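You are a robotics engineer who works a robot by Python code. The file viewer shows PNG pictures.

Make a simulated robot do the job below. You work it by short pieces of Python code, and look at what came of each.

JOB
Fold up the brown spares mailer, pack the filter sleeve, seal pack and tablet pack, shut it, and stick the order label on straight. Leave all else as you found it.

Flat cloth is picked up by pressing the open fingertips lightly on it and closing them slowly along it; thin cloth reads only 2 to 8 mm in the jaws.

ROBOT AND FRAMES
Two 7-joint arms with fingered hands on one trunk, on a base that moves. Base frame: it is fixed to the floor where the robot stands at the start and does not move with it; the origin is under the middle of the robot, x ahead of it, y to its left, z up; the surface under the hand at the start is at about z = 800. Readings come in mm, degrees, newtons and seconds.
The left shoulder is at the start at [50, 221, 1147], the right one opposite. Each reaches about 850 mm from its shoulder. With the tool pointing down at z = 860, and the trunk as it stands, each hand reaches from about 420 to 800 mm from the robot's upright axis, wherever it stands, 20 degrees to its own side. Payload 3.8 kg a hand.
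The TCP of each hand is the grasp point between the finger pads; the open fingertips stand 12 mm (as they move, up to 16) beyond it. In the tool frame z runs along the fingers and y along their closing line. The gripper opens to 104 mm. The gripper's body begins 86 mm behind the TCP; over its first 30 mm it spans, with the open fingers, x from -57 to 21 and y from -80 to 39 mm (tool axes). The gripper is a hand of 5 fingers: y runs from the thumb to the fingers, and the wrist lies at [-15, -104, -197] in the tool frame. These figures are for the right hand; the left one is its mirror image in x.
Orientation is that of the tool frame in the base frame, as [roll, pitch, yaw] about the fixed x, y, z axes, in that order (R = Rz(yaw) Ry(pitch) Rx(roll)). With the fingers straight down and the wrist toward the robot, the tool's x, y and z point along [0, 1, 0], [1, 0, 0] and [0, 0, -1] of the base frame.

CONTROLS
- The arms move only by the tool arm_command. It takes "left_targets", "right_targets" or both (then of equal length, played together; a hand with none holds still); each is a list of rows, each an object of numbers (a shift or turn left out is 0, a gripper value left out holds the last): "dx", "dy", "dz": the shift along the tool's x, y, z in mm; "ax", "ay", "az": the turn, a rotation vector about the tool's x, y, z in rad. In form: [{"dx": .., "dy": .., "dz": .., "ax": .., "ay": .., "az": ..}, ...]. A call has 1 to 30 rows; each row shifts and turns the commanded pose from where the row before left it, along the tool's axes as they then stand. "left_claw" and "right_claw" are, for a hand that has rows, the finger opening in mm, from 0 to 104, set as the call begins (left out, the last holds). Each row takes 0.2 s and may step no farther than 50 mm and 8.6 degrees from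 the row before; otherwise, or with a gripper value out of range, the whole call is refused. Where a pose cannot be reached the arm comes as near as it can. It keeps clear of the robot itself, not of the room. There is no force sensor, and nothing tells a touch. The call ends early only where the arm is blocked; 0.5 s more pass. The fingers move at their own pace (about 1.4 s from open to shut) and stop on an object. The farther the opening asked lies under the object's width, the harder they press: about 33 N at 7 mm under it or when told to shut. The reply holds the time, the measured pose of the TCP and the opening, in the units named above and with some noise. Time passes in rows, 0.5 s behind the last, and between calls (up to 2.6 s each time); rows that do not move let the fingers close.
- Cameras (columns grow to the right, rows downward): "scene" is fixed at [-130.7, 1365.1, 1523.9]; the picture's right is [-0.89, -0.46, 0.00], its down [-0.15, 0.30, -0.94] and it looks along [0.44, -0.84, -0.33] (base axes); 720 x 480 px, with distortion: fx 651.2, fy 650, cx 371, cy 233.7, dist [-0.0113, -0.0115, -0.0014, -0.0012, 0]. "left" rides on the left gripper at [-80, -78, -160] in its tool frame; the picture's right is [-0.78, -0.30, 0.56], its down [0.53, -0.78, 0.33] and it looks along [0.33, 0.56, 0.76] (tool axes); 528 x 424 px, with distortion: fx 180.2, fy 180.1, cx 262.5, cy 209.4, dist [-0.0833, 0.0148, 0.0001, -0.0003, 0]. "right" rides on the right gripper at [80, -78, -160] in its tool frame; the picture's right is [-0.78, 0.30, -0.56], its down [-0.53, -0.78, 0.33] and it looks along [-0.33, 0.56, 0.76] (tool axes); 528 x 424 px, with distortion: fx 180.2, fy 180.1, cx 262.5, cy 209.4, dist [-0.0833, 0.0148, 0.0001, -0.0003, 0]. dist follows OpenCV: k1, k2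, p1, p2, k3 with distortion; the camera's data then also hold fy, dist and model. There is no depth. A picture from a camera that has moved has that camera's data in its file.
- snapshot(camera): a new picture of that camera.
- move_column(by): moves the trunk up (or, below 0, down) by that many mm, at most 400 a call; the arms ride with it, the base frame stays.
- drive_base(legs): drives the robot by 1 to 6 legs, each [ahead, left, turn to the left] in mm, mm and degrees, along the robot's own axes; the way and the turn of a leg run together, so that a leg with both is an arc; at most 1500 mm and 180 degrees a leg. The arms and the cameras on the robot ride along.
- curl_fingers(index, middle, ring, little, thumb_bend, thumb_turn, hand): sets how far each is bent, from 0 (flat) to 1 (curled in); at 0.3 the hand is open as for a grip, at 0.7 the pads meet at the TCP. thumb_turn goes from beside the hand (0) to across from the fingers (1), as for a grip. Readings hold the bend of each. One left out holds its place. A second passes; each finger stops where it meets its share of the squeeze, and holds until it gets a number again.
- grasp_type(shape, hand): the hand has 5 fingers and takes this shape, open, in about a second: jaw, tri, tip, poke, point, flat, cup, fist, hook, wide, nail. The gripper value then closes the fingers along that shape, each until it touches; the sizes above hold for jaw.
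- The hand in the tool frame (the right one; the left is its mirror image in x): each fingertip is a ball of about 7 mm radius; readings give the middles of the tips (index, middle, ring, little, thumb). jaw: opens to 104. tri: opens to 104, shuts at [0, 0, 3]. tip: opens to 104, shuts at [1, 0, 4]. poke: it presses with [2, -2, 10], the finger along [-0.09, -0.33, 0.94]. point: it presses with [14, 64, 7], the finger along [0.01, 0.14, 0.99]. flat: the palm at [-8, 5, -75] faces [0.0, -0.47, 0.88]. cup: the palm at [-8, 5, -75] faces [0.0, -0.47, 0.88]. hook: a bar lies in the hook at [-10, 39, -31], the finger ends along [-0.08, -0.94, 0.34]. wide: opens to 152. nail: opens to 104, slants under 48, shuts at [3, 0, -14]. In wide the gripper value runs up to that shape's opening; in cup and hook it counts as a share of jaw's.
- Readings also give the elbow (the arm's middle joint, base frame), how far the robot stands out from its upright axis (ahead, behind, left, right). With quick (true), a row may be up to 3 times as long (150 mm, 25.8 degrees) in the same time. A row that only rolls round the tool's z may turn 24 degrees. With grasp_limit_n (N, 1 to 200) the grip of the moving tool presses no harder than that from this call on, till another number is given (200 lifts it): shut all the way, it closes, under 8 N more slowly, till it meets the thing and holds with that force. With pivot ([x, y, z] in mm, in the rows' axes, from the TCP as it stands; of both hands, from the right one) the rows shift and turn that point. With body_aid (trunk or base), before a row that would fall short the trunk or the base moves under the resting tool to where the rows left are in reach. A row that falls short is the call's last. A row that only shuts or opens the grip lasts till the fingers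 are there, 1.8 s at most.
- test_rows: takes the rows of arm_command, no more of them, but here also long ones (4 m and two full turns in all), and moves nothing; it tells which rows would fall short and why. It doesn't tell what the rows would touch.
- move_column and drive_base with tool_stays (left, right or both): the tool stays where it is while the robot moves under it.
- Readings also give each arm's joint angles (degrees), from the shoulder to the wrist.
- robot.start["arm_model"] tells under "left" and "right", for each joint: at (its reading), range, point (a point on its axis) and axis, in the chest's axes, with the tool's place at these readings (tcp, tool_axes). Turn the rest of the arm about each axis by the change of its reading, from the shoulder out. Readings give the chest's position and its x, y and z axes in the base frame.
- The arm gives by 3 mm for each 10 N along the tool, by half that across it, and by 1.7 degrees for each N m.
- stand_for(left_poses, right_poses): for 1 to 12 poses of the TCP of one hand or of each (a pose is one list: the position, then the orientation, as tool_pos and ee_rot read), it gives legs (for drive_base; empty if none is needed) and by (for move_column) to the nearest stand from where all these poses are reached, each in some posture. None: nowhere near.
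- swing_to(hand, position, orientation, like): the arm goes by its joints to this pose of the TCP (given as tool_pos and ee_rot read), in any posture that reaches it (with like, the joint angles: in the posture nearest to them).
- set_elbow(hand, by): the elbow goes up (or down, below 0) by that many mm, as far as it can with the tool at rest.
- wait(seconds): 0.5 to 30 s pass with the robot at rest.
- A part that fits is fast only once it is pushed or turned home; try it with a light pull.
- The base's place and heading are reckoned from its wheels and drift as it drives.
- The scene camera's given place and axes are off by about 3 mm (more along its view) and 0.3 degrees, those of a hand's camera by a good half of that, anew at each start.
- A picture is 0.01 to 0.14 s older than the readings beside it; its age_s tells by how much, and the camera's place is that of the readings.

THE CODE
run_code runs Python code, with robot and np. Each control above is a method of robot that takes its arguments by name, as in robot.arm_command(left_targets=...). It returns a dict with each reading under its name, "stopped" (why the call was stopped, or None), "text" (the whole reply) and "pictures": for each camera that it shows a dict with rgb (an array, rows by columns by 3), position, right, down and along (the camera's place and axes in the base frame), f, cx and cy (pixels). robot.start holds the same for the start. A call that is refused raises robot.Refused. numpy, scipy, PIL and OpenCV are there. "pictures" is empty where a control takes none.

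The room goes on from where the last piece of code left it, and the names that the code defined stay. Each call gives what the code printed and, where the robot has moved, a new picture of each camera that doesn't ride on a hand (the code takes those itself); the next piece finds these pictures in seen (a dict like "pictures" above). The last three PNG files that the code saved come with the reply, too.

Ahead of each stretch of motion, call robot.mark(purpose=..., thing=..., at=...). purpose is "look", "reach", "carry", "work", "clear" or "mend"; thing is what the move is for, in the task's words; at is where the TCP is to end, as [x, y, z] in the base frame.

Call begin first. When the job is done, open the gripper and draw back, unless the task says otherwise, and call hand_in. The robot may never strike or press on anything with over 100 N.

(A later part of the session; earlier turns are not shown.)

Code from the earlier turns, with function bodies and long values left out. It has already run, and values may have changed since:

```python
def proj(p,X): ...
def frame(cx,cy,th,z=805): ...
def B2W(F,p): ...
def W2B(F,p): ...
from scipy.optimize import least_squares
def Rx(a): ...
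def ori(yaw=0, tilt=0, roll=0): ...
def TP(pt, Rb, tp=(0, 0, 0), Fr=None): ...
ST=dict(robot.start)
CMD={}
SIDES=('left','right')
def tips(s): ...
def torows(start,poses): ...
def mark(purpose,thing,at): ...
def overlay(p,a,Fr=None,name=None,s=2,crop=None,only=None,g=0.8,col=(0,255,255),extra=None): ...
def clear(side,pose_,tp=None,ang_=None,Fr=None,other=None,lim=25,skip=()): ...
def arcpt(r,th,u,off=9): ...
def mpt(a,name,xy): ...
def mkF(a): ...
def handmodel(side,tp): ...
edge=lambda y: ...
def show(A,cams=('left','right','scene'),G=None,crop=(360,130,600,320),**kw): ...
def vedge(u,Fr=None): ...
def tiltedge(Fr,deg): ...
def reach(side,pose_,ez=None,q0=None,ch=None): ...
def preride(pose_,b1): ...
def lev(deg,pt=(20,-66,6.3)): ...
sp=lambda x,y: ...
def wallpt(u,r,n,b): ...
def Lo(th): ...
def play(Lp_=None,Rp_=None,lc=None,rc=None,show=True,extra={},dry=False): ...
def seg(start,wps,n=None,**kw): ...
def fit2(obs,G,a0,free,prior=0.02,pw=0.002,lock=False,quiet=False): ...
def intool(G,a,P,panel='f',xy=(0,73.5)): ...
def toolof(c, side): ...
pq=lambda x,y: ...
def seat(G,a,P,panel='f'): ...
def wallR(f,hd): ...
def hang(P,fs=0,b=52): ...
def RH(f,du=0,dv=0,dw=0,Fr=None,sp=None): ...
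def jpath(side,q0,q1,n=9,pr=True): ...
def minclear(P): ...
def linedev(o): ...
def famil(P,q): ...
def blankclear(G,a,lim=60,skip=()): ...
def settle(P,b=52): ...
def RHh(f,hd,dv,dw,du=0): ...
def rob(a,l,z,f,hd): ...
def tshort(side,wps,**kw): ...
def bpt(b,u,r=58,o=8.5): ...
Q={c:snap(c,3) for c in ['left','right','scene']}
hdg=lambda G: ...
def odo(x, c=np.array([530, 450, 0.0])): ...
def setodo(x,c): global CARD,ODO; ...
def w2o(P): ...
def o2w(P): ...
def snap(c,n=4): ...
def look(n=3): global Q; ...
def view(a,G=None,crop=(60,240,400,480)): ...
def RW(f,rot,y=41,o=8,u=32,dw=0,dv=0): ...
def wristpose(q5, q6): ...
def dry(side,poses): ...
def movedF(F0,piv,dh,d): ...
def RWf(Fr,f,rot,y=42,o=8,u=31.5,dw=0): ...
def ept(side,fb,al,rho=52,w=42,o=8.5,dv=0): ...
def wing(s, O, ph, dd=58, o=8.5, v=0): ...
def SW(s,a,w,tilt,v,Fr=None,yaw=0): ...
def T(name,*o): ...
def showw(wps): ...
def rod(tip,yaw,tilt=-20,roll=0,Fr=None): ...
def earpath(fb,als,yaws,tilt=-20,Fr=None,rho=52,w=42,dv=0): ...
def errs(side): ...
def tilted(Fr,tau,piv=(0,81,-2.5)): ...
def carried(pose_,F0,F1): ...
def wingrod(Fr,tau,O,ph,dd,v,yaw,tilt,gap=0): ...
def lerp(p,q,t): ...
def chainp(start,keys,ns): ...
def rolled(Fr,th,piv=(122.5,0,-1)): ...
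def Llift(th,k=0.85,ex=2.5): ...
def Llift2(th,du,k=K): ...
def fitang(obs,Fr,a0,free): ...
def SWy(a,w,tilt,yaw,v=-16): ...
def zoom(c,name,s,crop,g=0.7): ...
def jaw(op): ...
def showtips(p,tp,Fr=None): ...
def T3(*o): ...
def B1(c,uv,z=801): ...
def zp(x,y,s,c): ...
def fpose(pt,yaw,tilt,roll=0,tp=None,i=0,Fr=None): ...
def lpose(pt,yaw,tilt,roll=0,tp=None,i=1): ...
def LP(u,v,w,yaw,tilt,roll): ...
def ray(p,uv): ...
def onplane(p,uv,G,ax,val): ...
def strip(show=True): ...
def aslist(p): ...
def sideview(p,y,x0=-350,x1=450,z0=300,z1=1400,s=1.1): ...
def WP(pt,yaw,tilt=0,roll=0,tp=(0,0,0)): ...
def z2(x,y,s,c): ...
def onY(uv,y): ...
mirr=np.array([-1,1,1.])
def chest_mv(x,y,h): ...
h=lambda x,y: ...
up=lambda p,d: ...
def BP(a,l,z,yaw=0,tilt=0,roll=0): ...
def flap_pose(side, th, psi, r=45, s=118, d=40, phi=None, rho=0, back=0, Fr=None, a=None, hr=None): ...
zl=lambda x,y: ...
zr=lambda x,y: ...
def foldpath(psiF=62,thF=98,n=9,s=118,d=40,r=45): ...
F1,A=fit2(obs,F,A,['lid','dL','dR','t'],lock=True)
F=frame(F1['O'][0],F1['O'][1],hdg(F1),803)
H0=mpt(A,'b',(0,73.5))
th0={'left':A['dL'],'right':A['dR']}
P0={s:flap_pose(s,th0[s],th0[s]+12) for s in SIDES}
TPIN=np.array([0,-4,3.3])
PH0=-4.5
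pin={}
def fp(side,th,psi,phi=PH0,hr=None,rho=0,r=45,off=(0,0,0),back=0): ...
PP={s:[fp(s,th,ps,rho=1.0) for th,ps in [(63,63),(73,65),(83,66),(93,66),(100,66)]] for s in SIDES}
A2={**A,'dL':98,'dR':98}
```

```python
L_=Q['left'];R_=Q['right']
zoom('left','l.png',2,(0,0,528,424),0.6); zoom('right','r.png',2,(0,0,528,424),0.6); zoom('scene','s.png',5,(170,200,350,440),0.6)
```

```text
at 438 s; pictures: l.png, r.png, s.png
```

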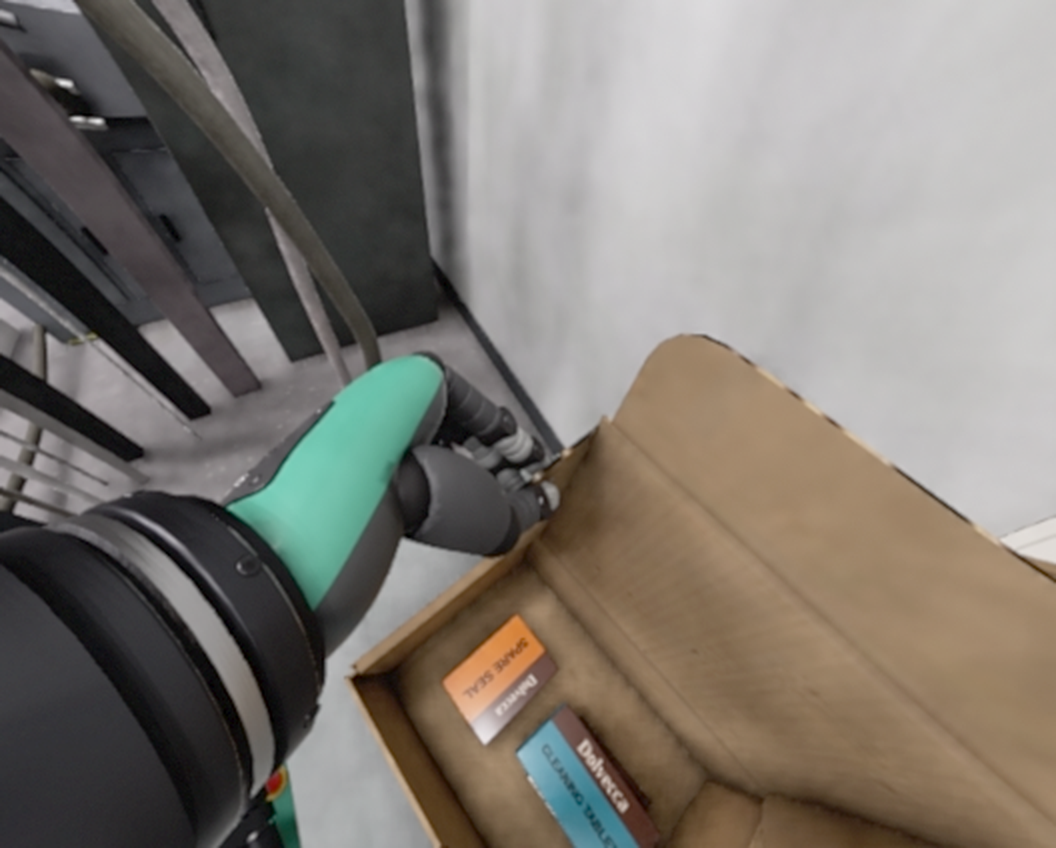

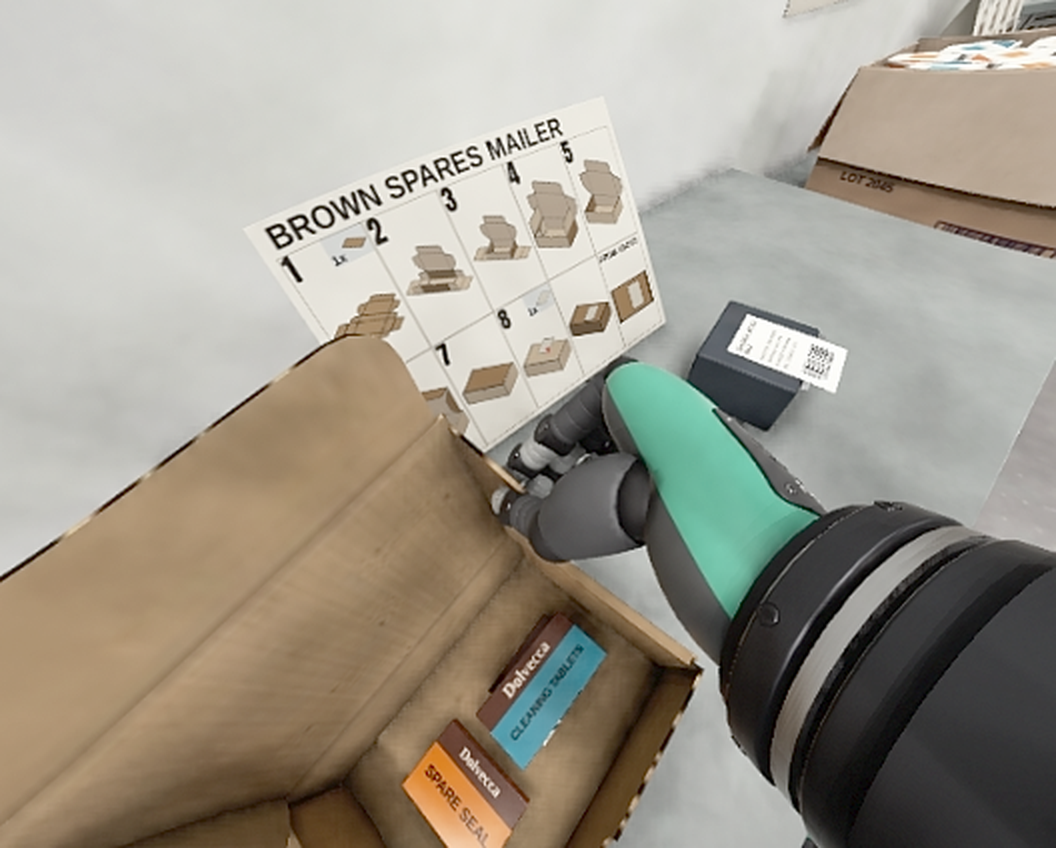

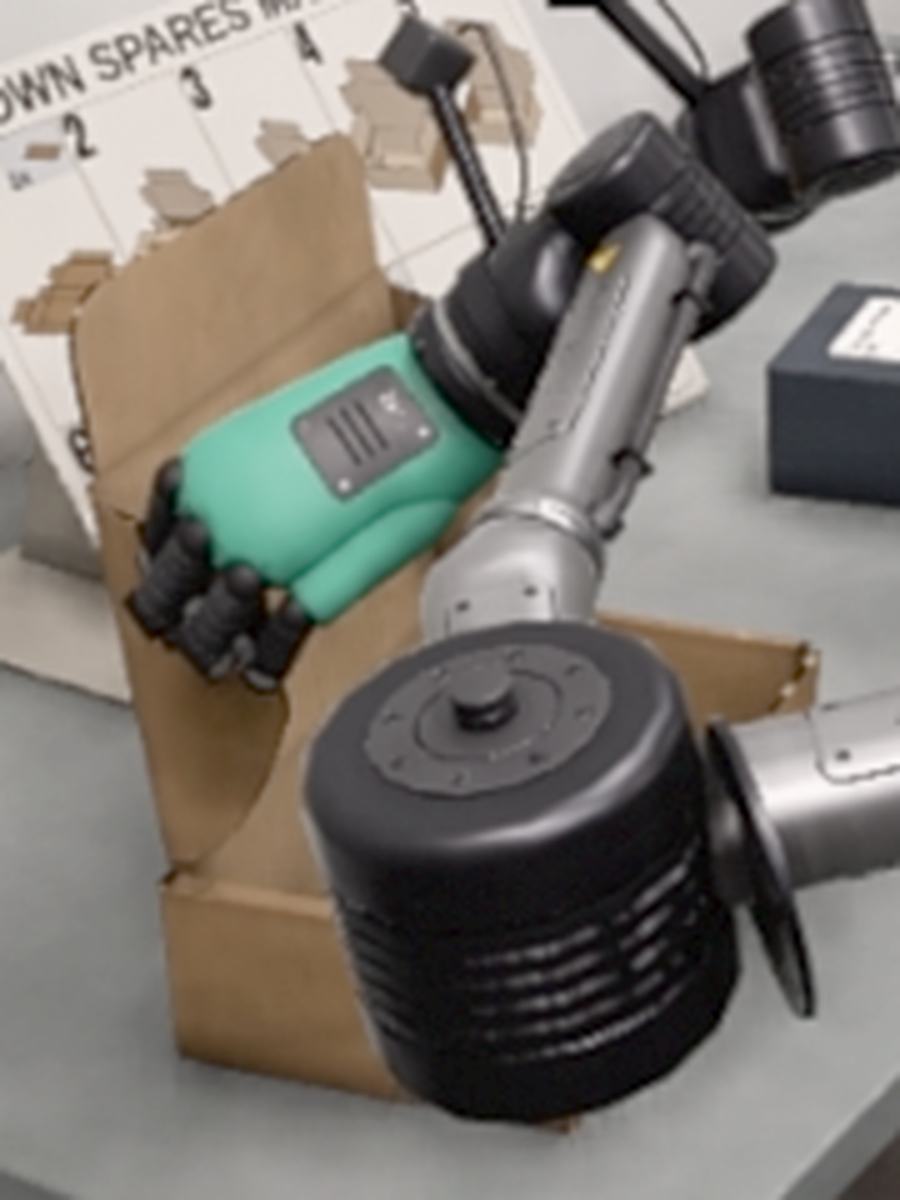

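```python
obs=[(L_,h(346,679),'f',(-120,73.5)),(L_,h(606,418),'lid',(-111,152)),(L_,h(711,781),'base',(114,77,1.5)),(L_,h(527,560),'base',(-114,77,1.5)),(L_,h(764,795),'lid',(111,0)),
(R_,h(702,668),'f',(120,73.5)),(R_,h(442,417),'lid',(111,152)),(R_,h(344,783),'base',(-114,77,1.5)),(R_,h(288,800),'lid',(-111,0))]
F1,A1=fit2(obs,F,A,['lid'],lock=True); print(hdg(F1),W2B(F,F1['O']).round(1))
def flapang(cam,uv,nm,G_,a):
    s=least_squares(lambda x:proj(cam,B2W(G_,mpt({**a,nm:x[0]},nm,(146-20*x[1]/63,x[1]))))-uv,[90,40]); return s.x.round(1)
print(flapang(L_,z2(205,264,3,(200,150)),'dL',F1,A1),flapang(R_,z2(783,285,3,(0,150)),'dR',F1,A1))
print(tips('left').round(1),tips('right').round(1))
```

```text
O [540.6 486.9 803. ] rot [ 0.  -0.1  0.6] {'lid': -5.8} res [-1.2 -0.7 -0.5  0.8 -3.3 -1.5 -2.6  0.2 -1.   0.1  0.5 -0.3 -0.4 -1.3  0.8 -2.1 -0.  -2.3]
13.28075919880446 [ 2.6 -6.   0. ]
[87.  40.9] [93.1 52.2]
[[-115.2   65.6  194.2]
 [-118.5   49.9  185.4]
 [-122.8   36.3  175.9]
 [-130.1   19.7  173.9]
 [-105.    55.4  193.7]] [[116.8  62.6 191.5]
 [118.8  48.7 182.7]
 [125.8  37.  174.4]
 [131.2  17.8 173.8]
 [105.8  54.9 191.8]]
at 438 s; pictures: none, as the robot has not moved
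```

```python
F=frame(F1['O'][0],F1['O'][1],hdg(F1),803); A=dict(A1,dL=88,dR=92)
H0=mpt(A,'b',(0,73.5)); PHs=A['b']+A['lid']-90; print(H0,PHs)
D0={s:(W2B(F,CMD[s][0]+CMD[s][1]@TPIN),F['R'].T@CMD[s][1]) for s in SIDES}
print({s:D0[s][0].round(1) for s in SIDES})
def dp(side,phi,dn=3,inn=0,k=0.72,back=0):
    sg=1 if side=='right' else -1; p,Rb=D0[side]; d=phi-PHs
    return TP(H0+Rx(d)@(p-H0)+np.array([-sg*inn,0,-dn]),Rx(d*k)@Rb,TPIN+[0,0,back],F)
DP={s:[dp(s,ph,dn,1) for ph,dn in [(-7,2.5),(-2,3),(4,3),(10,3),(16,3),(22,3)]] for s in SIDES}
full={s:DP[s]+[dp(s,ph) for ph in (30,38,46)] for s in SIDES}
print(robot.test_rows(left_targets=torows(CMD['left'],full['left']),right_targets=torows(CMD['right'],full['right']))['text'].split('\n')[0])
for s in SIDES: print(clear(s,full[s][-1],None,dict(A,lid=46+90-A['b']),F,lim=22))
mark('work','lid with dust flaps',full['right'][-1][0].round().tolist())
play(DP['left'],DP['right'],lc=0,rc=0,extra=dict(grasp_limit_n=12))
print(ST['left_fingertips'],ST['right_fingertips'])
A2=dict(A,lid=22+90-A['b'])
look(3); overlay(Q['left'],A2,F,'l.png',3,(150,150,528,424)); overlay(Q['right'],A2,F,'r.png',3,(0,150,380,424)); zoom('scene','s.png',5,(170,220,350,440),0.6)
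```

```text
[ 0.  82.  73.4] -8.518036814579716
{'left': array([-106.5,   61.5,  190.6]), 'right': array([102.5,  59.5, 190.6])}
every row is in reach
fL:little 10,ring 20 | lid:index 21 | dL:index -7,middle -4,ring -0 | sL:little 7,ring 17 | rL:little 7,ring 17 | iL:little 11,ring 18
fR:little 6,ring 19 | dR:index -8,middle -6,ring 1 | sR:little 3,ring 16 | rR:little 3,ring 16 | iR:little 7,ring 16
left box [-114.3    3.8  163.5] err [-4.1  0.1  0.5] aerr [ 0.4 -0.1  1. ] w 0.2 elbow [227.9, 830.7, 1047.1] q [  75.   39.  -91.  130.   -5. -110.  163.]
right box [110.1  -0.  163. ] err [ 4.  -1.9  1. ] aerr [ 0.6  0.  -0.8] w 0.0 elbow [362.7, 41.6, 1010.1] q [  58.   48.  -76.  136.  -14. -105.  154.]
[[-11.3, 4.9, 4.9], [10.2, 2.2, 0.3], [27.1, 1.6, -0.7], [42.1, 1.9, -11.1], [-5.3, -10.8, 3.5]] [[5.2, 8.4, 5.7], [-11.2, 2.0, 2.6], [-27.7, 6.2, -1.2], [-42.1, 1.5, -12.5], [1.8, -8.8, 3.2]]
at 440 s; pictures: scene, l.png, r.png, s.png
```

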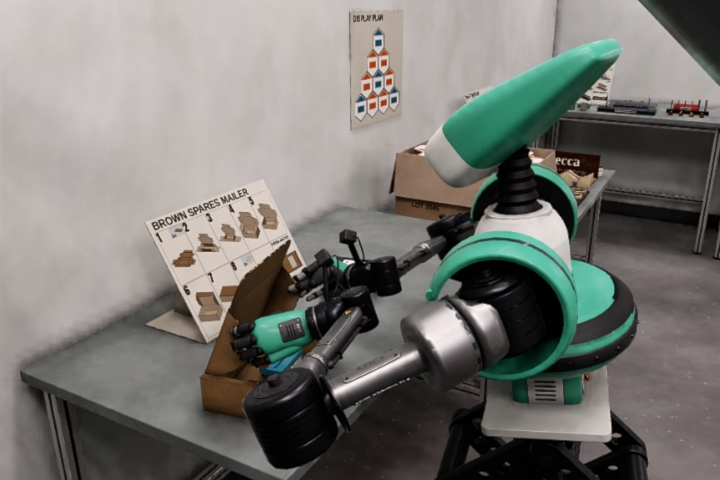

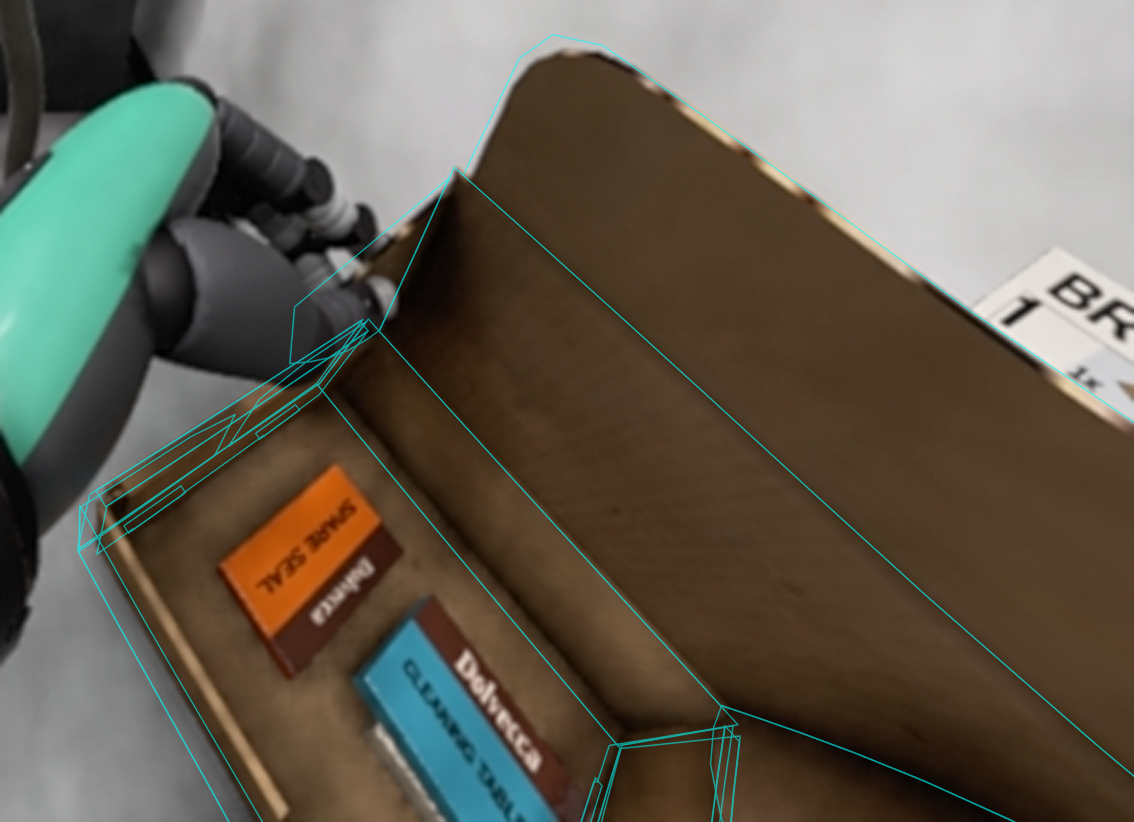

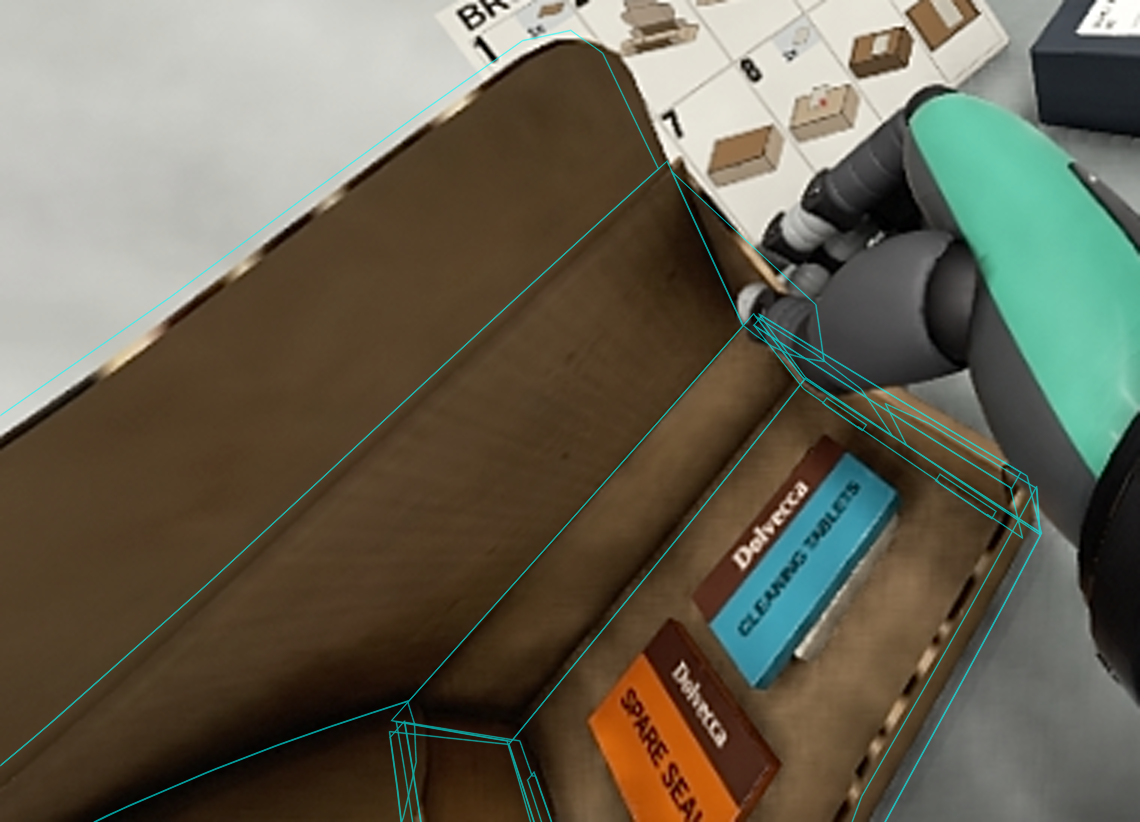

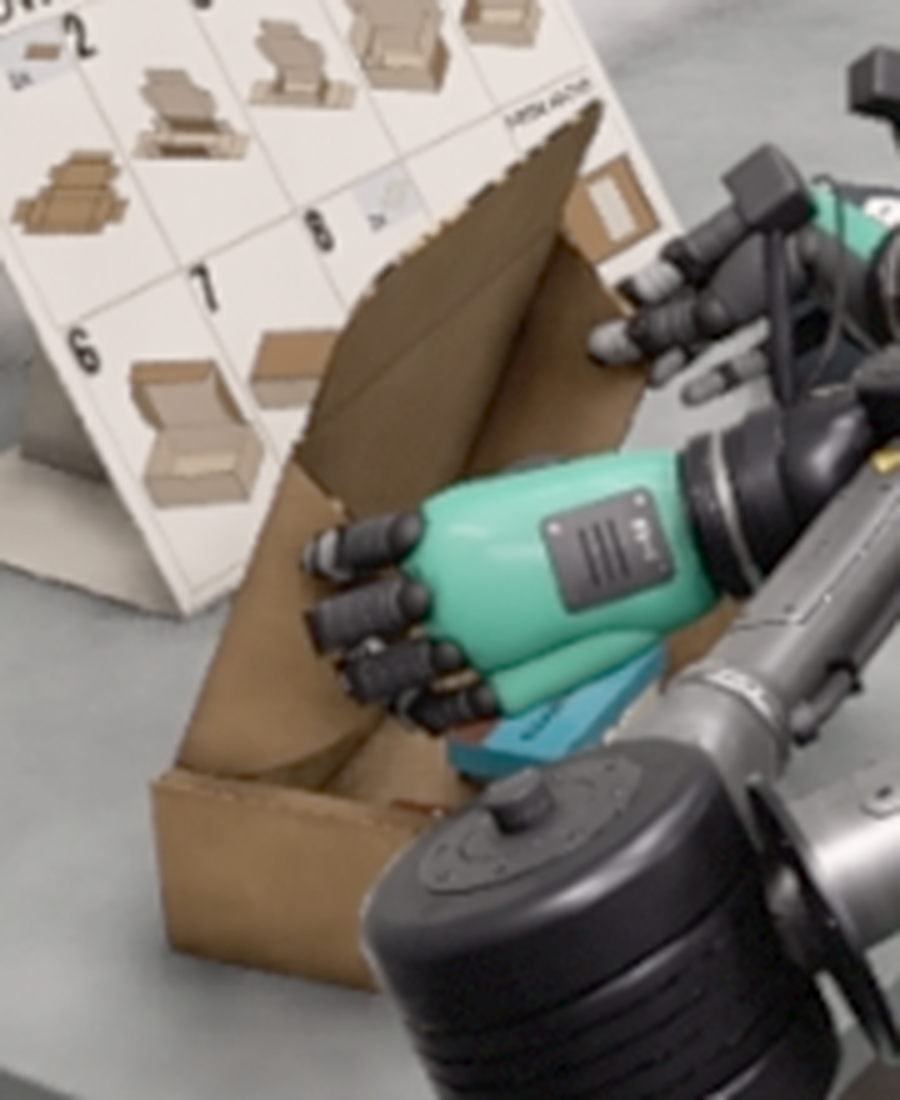

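```python
L_=Q['left'];R_=Q['right']
zl=lambda x,y:z2(x,y,3,(150,150)); zr=lambda x,y:z2(x,y,3,(0,150))
obs=[(L_,zl(460,172),'lid',(-111,152)),(L_,zl(622,727),'base',(114,77,1.5)),(L_,zl(342,375),'base',(-114,77,1.5)),(L_,zl(102,503),'f',(-120,73.5)),(R_,zr(678,160),'lid',(111,152)),(R_,zr(520,718),'base',(-114,77,1.5)),(R_,zr(1020,478),'f',(120,73.5))]
F1,A1=fit2(obs,F,A2,['lid'],lock=True); print(hdg(F1),W2B(F,F1['O']).round(1),A1['b']+A1['lid']-90)
print(flapang(L_,zl(362,270),'dL',F1,A1),flapang(R_,zr(783,290),'dR',F1,A1))
zoom('left','l.png',7,(340,350,470,424),0.4); zoom('right','r.png',7,(60,350,190,424),0.4); zoom('scene','s.png',14,(192,350,262,400),0.6)
```

```text
O [548.1 486.4 803. ] rot [ 0.1 -0.1 -0.1] {'lid': 26.8} res [-0.1  1.1 -1.5  0.5 -2.7  4.9 -0.1 -1.5 -1.4  0.2 -0.8 -0.8  0.7 -2.2]
13.175069138143895 [2.2 7.2 0. ] 24.098218153389112
[89.7 40.4] [97.4 52.5]
at 440 s; pictures: l.png, r.png, s.png
```

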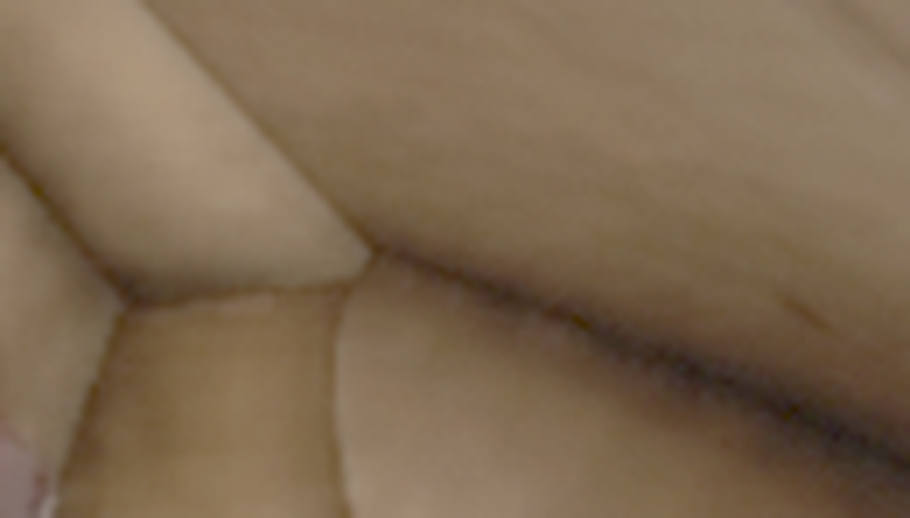

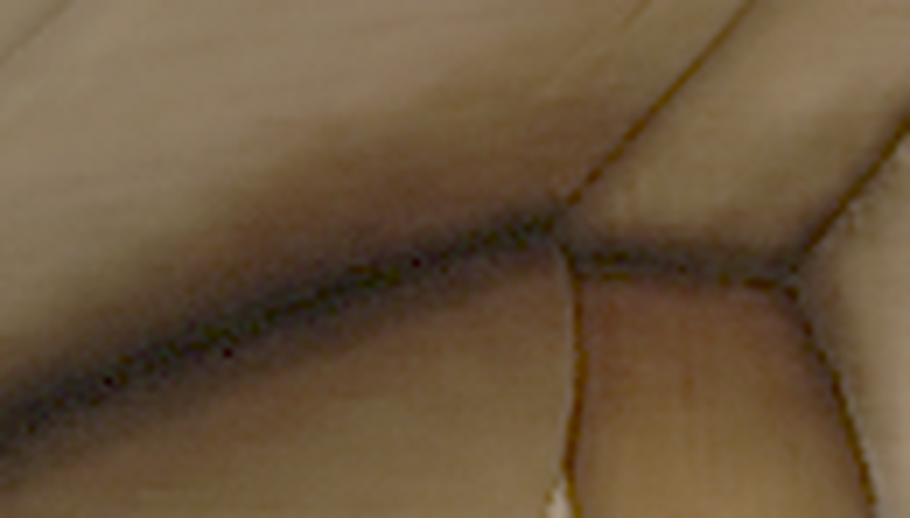

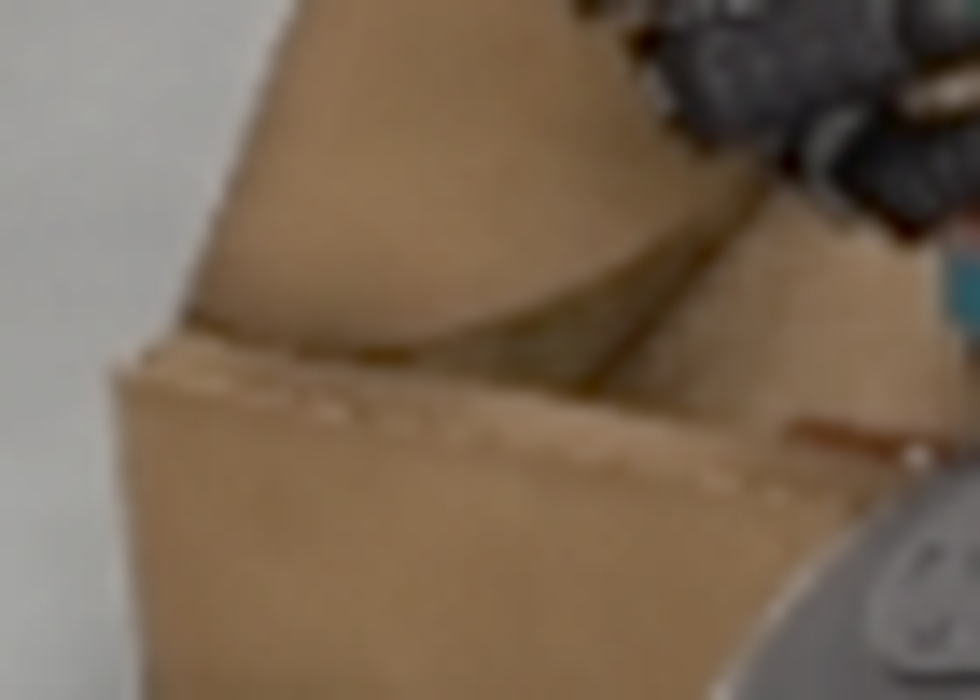

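```python
F=frame(F1['O'][0],F1['O'][1],hdg(F1),803); A=dict(A1,dL=90,dR=94)
H0=mpt(A,'b',(0,73.5)); PHs=A['b']+A['lid']-90
D0={s:(W2B(F,CMD[s][0]+CMD[s][1]@TPIN),F['R'].T@CMD[s][1]) for s in SIDES}
DP={s:[dp(s,ph,dn,inn,k=0.45) for ph,dn,inn in [(28,0.5,0),(34,1,0),(40,1,-0.5),(46,0.5,-1)]] for s in SIDES}
print(robot.test_rows(left_targets=torows(CMD['left'],DP['left']),right_targets=torows(CMD['right'],DP['right']))['text'].split('\n')[0])
for s in SIDES: print(clear(s,DP[s][-1],None,dict(A,lid=46+90-A['b']),F,lim=12))
play(DP['left'],DP['right'])
print(ST['left_fingertips'],ST['right_fingertips'])
A2=dict(A,lid=46+90-A['b'])
look(3); overlay(Q['left'],A2,F,'l.png',3,(150,150,528,424),g=0.55); overlay(Q['right'],A2,F,'r.png',3,(0,150,380,424),g=0.55); zoom('scene','s.png',5,(170,240,370,440),0.6)
```

```text
every row is in reach
dL:index -6,middle -1,thumb 2 | sL:little 11 | rL:little 11
fR:little 10 | dR:index -7,middle -6,thumb 4 | sR:little 7 | rR:little 7 | iR:little 9
left box [-116.   -30.7  125.2] err [-2.7 -0.1  0.8] aerr [ 0.3 -0.4  0.6] w 0.2 elbow [193.3, 823.4, 989.0] q [  61.   39.  -93.  128.  -30. -109.  165.]
right box [109.4 -31.5 124.1] err [4.4 0.  1.1] aerr [ 0.8  0.3 -0.9] w 0.0 elbow [319.0, 32.0, 961.9] q [  41.   48.  -76.  133.  -40. -100.  159.]
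[[-12.8, 4.5, 4.7], [10.2, 2.2, 0.3], [27.1, 1.6, -0.7], [42.1, 1.9, -11.1], [-3.9, -10.9, 3.1]] [[6.3, 8.8, 7.0], [-11.1, 1.0, 2.4], [-27.7, 6.2, -1.2], [-42.1, 1.5, -12.5], [0.8, -9.9, 2.9]]
at 441 s; pictures: scene, l.png, r.png, s.png
```

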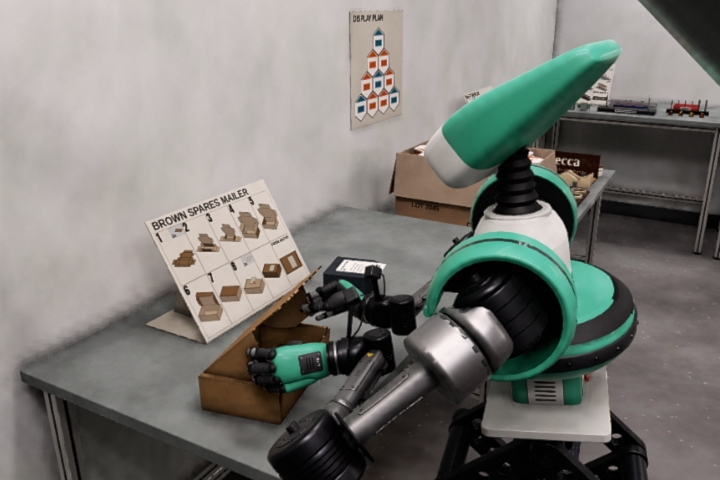

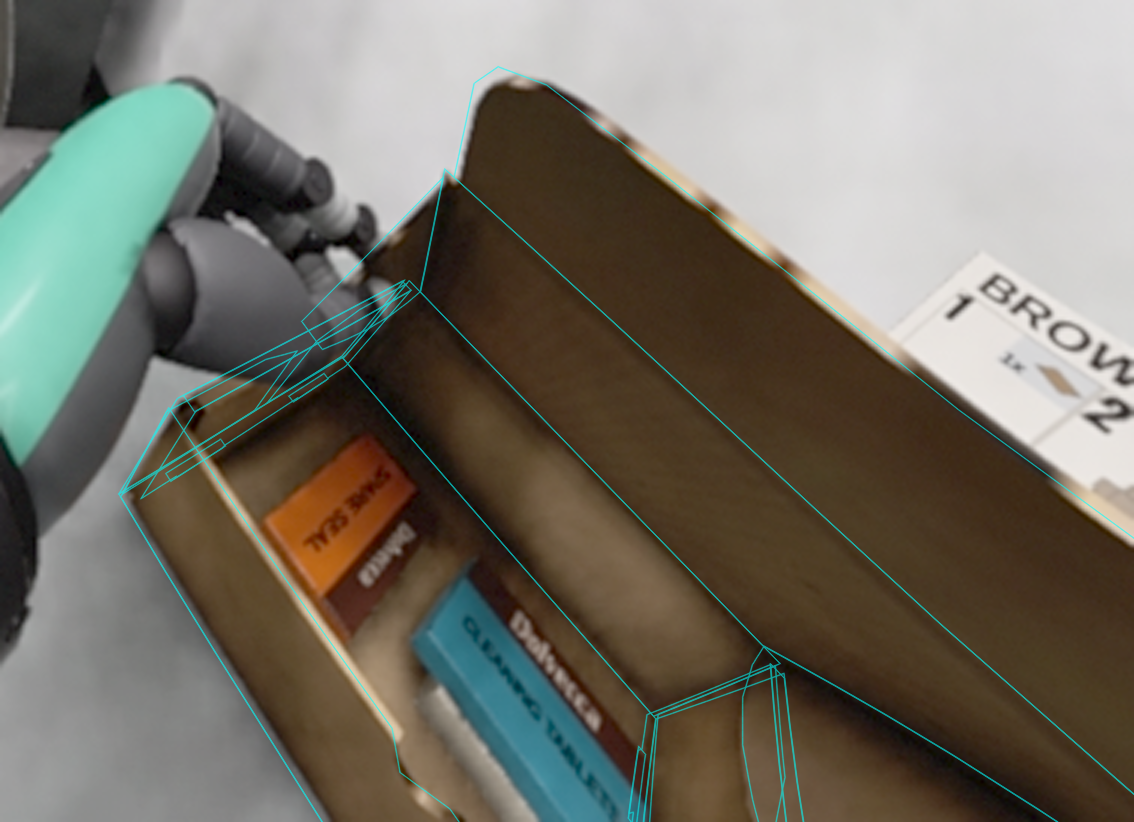

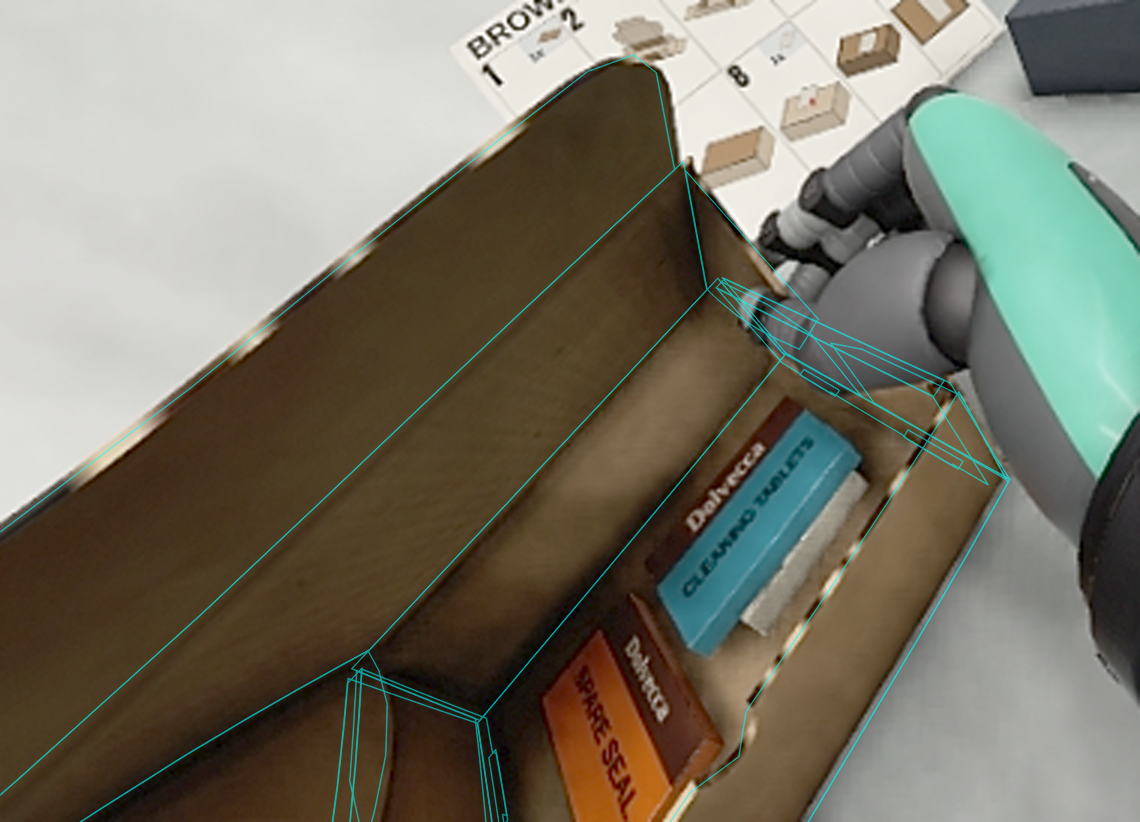

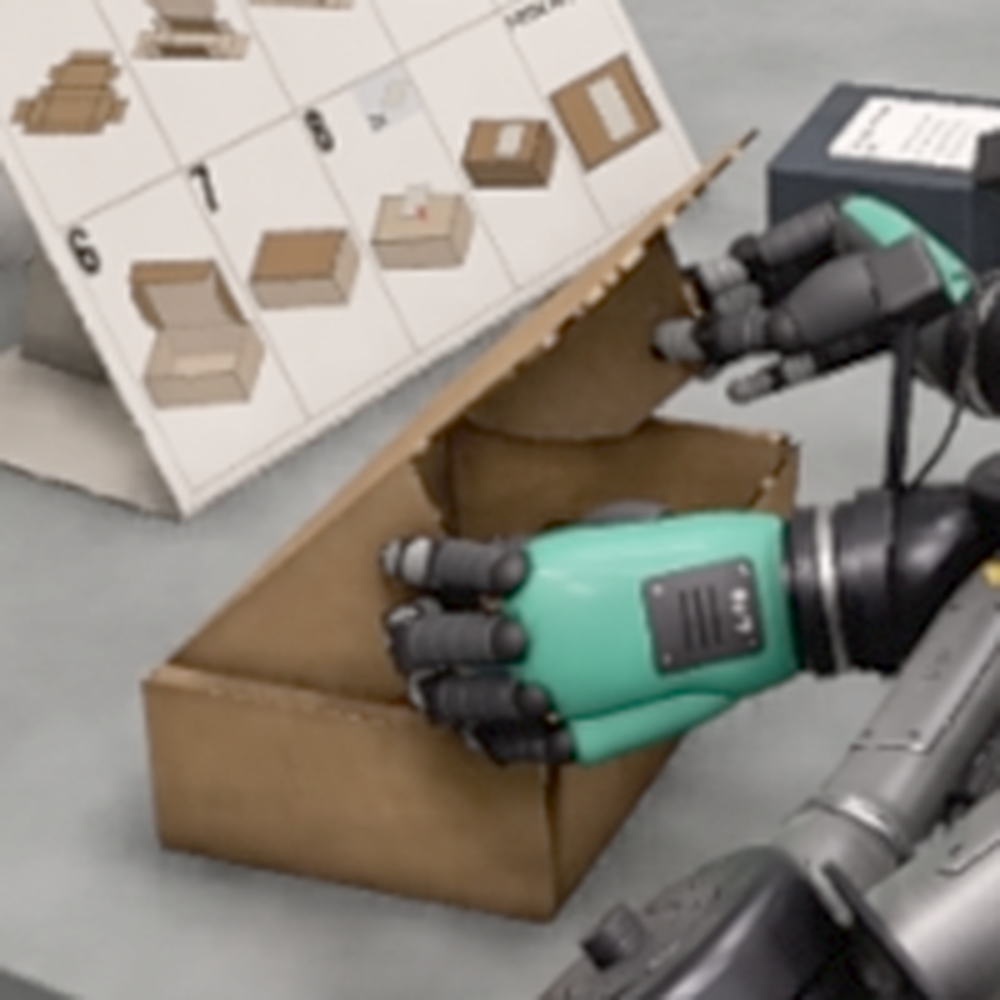

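```python
A=dict(A2,dL=89,dR=91,t=3)
print(W2B(F,np.array([ST['robot x, y, heading'][0],ST['robot x, y, heading'][1],0])))
closed=np.array([[6,7,4],[-11,7,4],[-27,8,0],[-42,10,-12],[0,-8,3.]])
for ub in (-45,-20):
  for yaw,r in [(-50,45),(-60,35),(-70,30),(-90,15),(-60,50),(-45,60)]:
    Rb=ori(yaw,0,-r); p=TP((ub,95,50),Rb,(0,0,3))
    names,pts,rad=handmodel('left',closed*mirr); X=W2B(F,p[0]+pts@p[1].T); low=X[:,2]<74; i=np.argmin((X[:,1]-rad)+1000*~low)
    print(ub,yaw,r,names[i],(X[i]-[0,rad[i],0]).round(0),reach('left',p,1080),'\n      ',clear('left',p,closed*mirr,A,F,lim=25,skip=('b','bL')))
def tuck_pt(phi,t,c,off=0,a=None):
    a=a or A; H=mpt(a,'b',(0,73.5)); al=np.radians(phi+t); ph=np.radians(phi)
    E=H+152*np.array([0,-np.sin(ph),np.cos(ph)])
    return E+c*np.array([0,-np.sin(al),np.cos(al)])+off*np.array([0,np.cos(al),np.sin(al)])
for uT in (-55,-30):
  for phi,t,tau in [(46,3,69),(46,30,90),(48,65,90),(53,100,60),(64,110,45)]:
    p=TP(tuck_pt(phi,t,50)+[uT,0,0],ori(0,tau,0),TPIN)
    print(uT,phi,t,tau,W2B(F,p[0]).round(0),reach('right',p,980))
```

```text
[ -24.9 -506.5 -803. ]
-45 -50 45 thumb [-69.  79.  62.] q [  86    3 -111   12  -14   77  137] e 1/0 el [ 323.  677. 1069.] 
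       lid:thumb 1,index 16 | dL:thumb 17 | rL:thumb 23 | iL:thumb 23
-45 -60 35 thumb [-69.  82.  64.] q [  87    1 -102   11  -30   79  131] e 3/1 el [ 328.  665. 1080.] 
       lid:thumb 2,index 15 | dL:thumb 23
-45 -70 30 thumb [-53.  85.  50.] q [  89   -1 -105   11  -31   81  123] e 8/2 el [ 330.  658. 1087.] 
       lid:thumb 4,index 13
-45 -90 15 index [-38.  82.  51.] q [  91   -4 -110   11  -33   83  103] e 6/2 el [ 334.  643. 1097.] 
       lid:index 2,thumb 7,middle 19
-45 -60 50 thumb [-52.  84.  50.] q [  85    3 -102   11  -23   82  135] e 20/6 el [ 324.  675. 1068.] 
       table:little 23 | lid:thumb 7,index 15 | dL:thumb 23
-45 -45 60 thumb [-71.  79.  59.] q [  81    5 -102   11  -12   79  143] e 8/3 el [ 316.  686. 1051.] 
       table:little 17,ring 24 | lid:thumb 4,index 16 | dL:thumb 12 | sL:thumb 22 | rL:thumb 18 | iL:thumb 19
-20 -50 45 thumb [-44.  79.  62.] q [  85    1 -104   11  -21   75  139] e 2/0 el [ 325.  665. 1069.] 
       lid:thumb 1,index 16
-20 -60 35 thumb [-44.  82.  64.] q [  87   -2 -103   11  -29   77  132] e 4/1 el [ 330.  654. 1081.] 
       lid:thumb 2,index 15
-20 -70 30 thumb [-28.  85.  50.] q [  89   -3 -105   11  -31   79  124] e 9/3 el [ 332.  647. 1087.] 
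       lid:thumb 4,index 13
-20 -90 15 index [-13.  82.  51.] q [  91   -6 -109   11  -33   81  105] e 8/2 el [ 335.  632. 1097.] 
       lid:index 2,thumb 7,middle 19
-20 -60 50 thumb [-27.  84.  50.] q [  84    1 -101   11  -23   80  136] e 20/6 el [ 325.  664. 1068.] 
       table:little 23 | lid:thumb 7,index 15
-20 -45 60 thumb [-46.  79.  59.] q [  81    3 -106   11   -8   76  144] e 8/3 el [ 318.  675. 1051.] 
       table:little 17,ring 24 | lid:thumb 4,index 16
-55 46 3 69 [-55. -67. 217.] q [  63   24  -95  128  -55 -103   80] e 0/0 el [393. 159. 980.]
-55 46 30 90 [-55. -79. 195.] q [  65   21 -109  114  -78 -108   91] e 0/0 el [394. 170. 980.]
-55 48 65 90 [-55. -80. 160.] q [  66   19 -114  109  -76 -113   96] e 0/0 el [395. 183. 980.]
-55 53 100 60 [-55. -63. 125.] q [  64   23 -103  122  -47 -105   92] e 0/0 el [393. 162. 980.]
-55 64 110 45 [-55. -59.  95.] q [  63   24  -97  123  -31 -102   91] e 0/0 el [392. 156. 980.]
-30 46 3 69 [-30. -67. 217.] q [  61   29  -94  132  -56 -101   81] e 0/0 el [387. 130. 980.]
-30 46 30 90 [-30. -79. 195.] q [  63   27 -108  118  -80 -106   92] e 0/0 el [389. 141. 980.]
-30 48 65 90 [-30. -80. 160.] q [  65   24 -114  112  -79 -111   97] e 0/0 el [392. 155. 980.]
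-30 53 100 60 [-30. -63. 125.] q [  62   29 -102  125  -49 -103   93] e 0/0 el [387. 133. 980.]
-30 64 110 45 [-30. -59.  95.] q [  61   30  -96  127  -32 -100   91] e 0/0 el [386. 128. 980.]
at 441 s; pictures: none, as the robot has not moved
```

```python
def shift(p,du=0,dv=0,dw=0,back=0): return (p[0]+F['R']@np.array([du,dv,dw])-back*p[1][:,2],p[1])
rl={'left':shift(CMD['left'],-3,0,0.5),'right':shift(CMD['right'],4.5,0,1)}
bk={'left':shift(rl['left'],-4,0,4,48),'right':shift(rl['right'],4,0,4,48)}
for s in SIDES:
    sg=mirr if s=='left' else 1
    for t in (0,0.5,1): print(s,t,clear(s,lerp(rl[s],bk[s],t),np.array(jaw(34))*sg,A,F,lim=14))
print(robot.test_rows(left_targets=torows(CMD['left'],[rl['left'],bk['left']]),right_targets=torows(CMD['right'],[rl['right'],bk['right']]))['text'].split('\n')[0])
mark('clear','dust flaps',bk['right'][0].round().tolist())
play([lerp(CMD['left'],rl['left'],.5),rl['left'],rl['left']],[lerp(CMD['right'],rl['right'],.5),rl['right'],rl['right']],lc=36,rc=36)
print(ST['left_fingertips'],ST['right_fingertips'])
look(3); overlay(Q['left'],A,F,'l.png',3,(150,150,528,424),g=0.55); overlay(Q['right'],A,F,'r.png',3,(0,150,380,424),g=0.55)
```

```text
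left 0 dL:thumb 11
left 0.5 dL:thumb 7
left 1 
right 0 dR:index 11
right 0.5 dR:thumb 11
right 1 
every row is in reach
left box [-115.8  -31.7  124.7] err [ 0.5 -1.1 -0.2] aerr [ 0.2  0.1 -0.3] w 34.7 elbow [184.8, 819.8, 982.1] q [  57.   39.  -90.  129.  -32. -107.  162.]
right box [111.  -30.5 122.8] err [ 1.5  1.  -1.2] aerr [ 0.  -0.1 -0. ] w 37.5 elbow [308.5, 26.0, 960.1] q [ 37.  48. -72. 134. -40. -98. 157.]
[[-6.6, 29.0, 3.2], [10.3, 24.0, 4.2], [26.6, 21.3, -0.2], [43.3, 23.9, -12.2], [-0.4, -27.1, 2.5]] [[5.9, 31.5, 2.2], [-10.5, 25.8, 3.6], [-28.1, 23.5, -0.2], [-41.9, 22.2, -12.4], [0.0, -26.4, 3.6]]
at 442 s; pictures: scene, l.png, r.png
```

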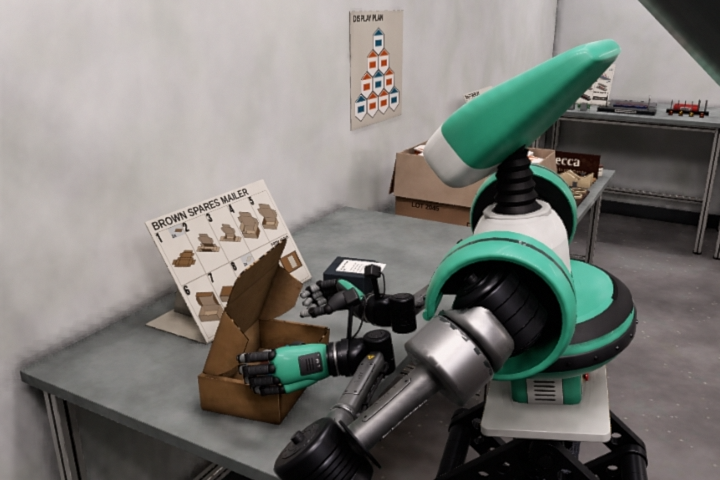

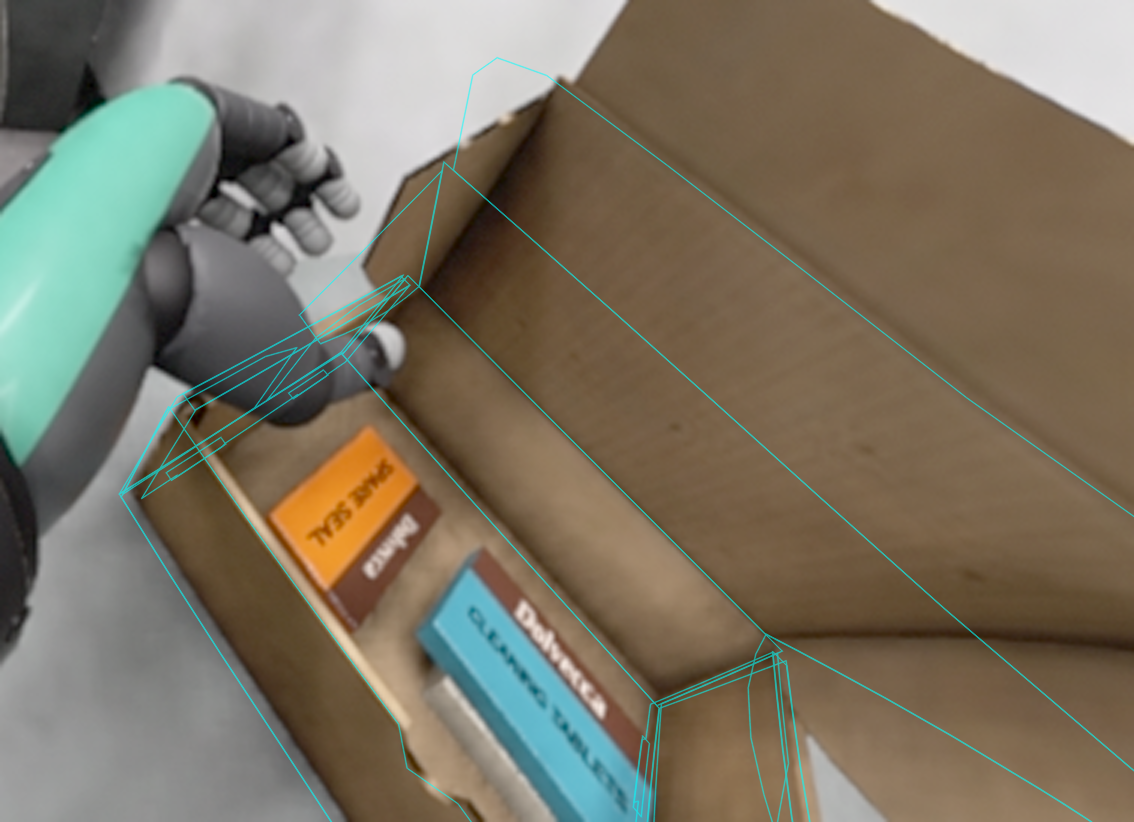

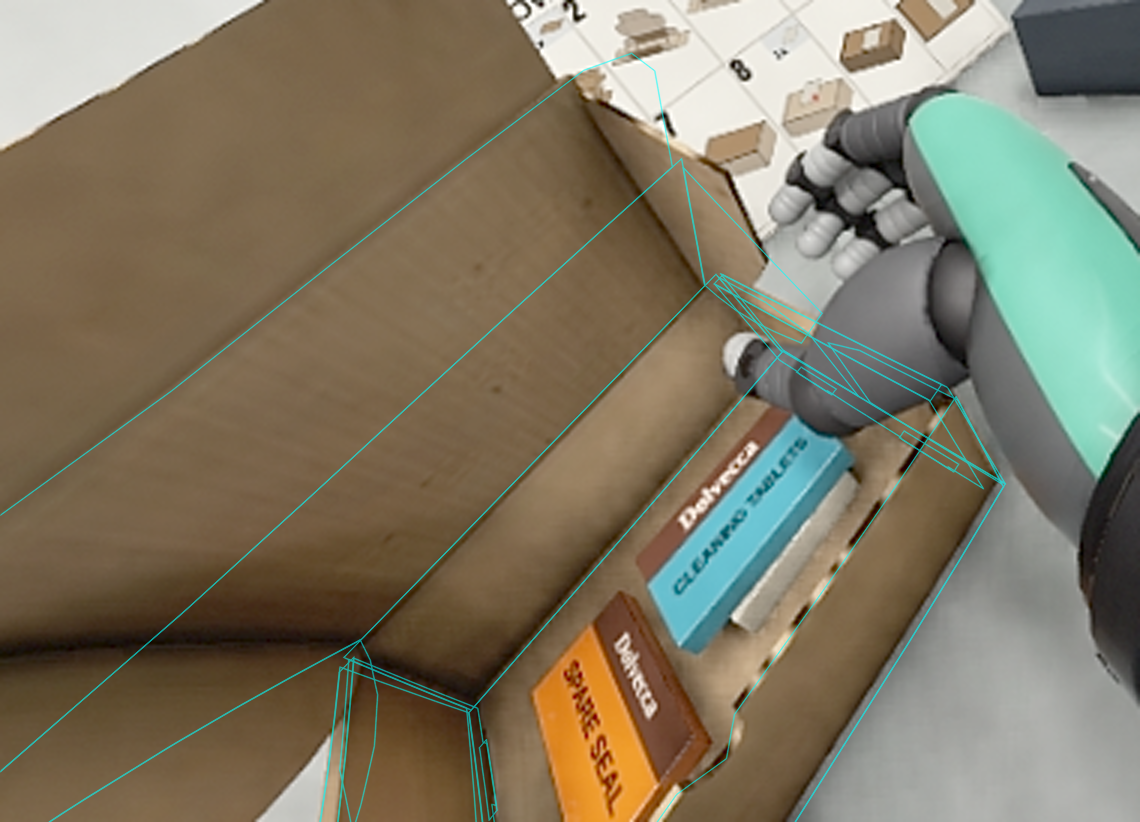

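```python
L_=Q['left'];R_=Q['right']
obs=[(L_,zl(562,78),'lid',(-111,152)),(L_,zl(402,178),'dL',(126,63)),(L_,zl(363,265),'dL',(66,63)),(L_,zl(662,690),'base',(114,77,1.5)),(L_,zl(185,412),'f',(-120,73.5)),(L_,zl(135,498),'base',(-121.5,-80,-1.5)),(L_,zl(772,636),'lid',(111,0)),
(R_,zr(570,75),'lid',(111,152)),(R_,zr(730,172),'dR',(126,63)),(R_,zr(767,262),'dR',(66,63)),(R_,zr(472,700),'base',(-114,77,1.5)),(R_,zr(948,400),'f',(120,73.5)),(R_,zr(1000,485),'base',(121.5,-80,-1.5)),(R_,zr(360,642),'lid',(-111,0))]
F1,A1=fit2(obs,F,dict(A,lid=22,dL=70,dR=70),['lid','dL','dR'],lock=True); print(hdg(F1),W2B(F,F1['O']).round(1),A1['b']+A1['lid']-90)
overlay(L_,A1,F1,'l.png',3,(150,100,528,424),g=0.55); overlay(R_,A1,F1,'r.png',3,(0,100,380,424),g=0.55); zoom('scene','s.png',8,(185,225,340,430),0.6)
```

```text
O [551.4 486.5 803.1] rot [ 0.2 -0.2  0.2] {'lid': 26.4, 'dL': 80.0, 'dR': 80.1} res [-1.6  0.3  0.3 -0.6 -0.8  1.  -3.8  0.4 -2.7 -2.  -4.2 -0.8 -2.2 -2.4  1.1  0.4 -1.  -0.8 -0.1 -0.   1.9 -1.7  0.9 -3.1  1.1 -1.1  0.5 -3. ]
13.382072172831505 [0.6 3.2 0.1] 23.692735089248146
at 442 s; pictures: l.png, r.png, s.png
```

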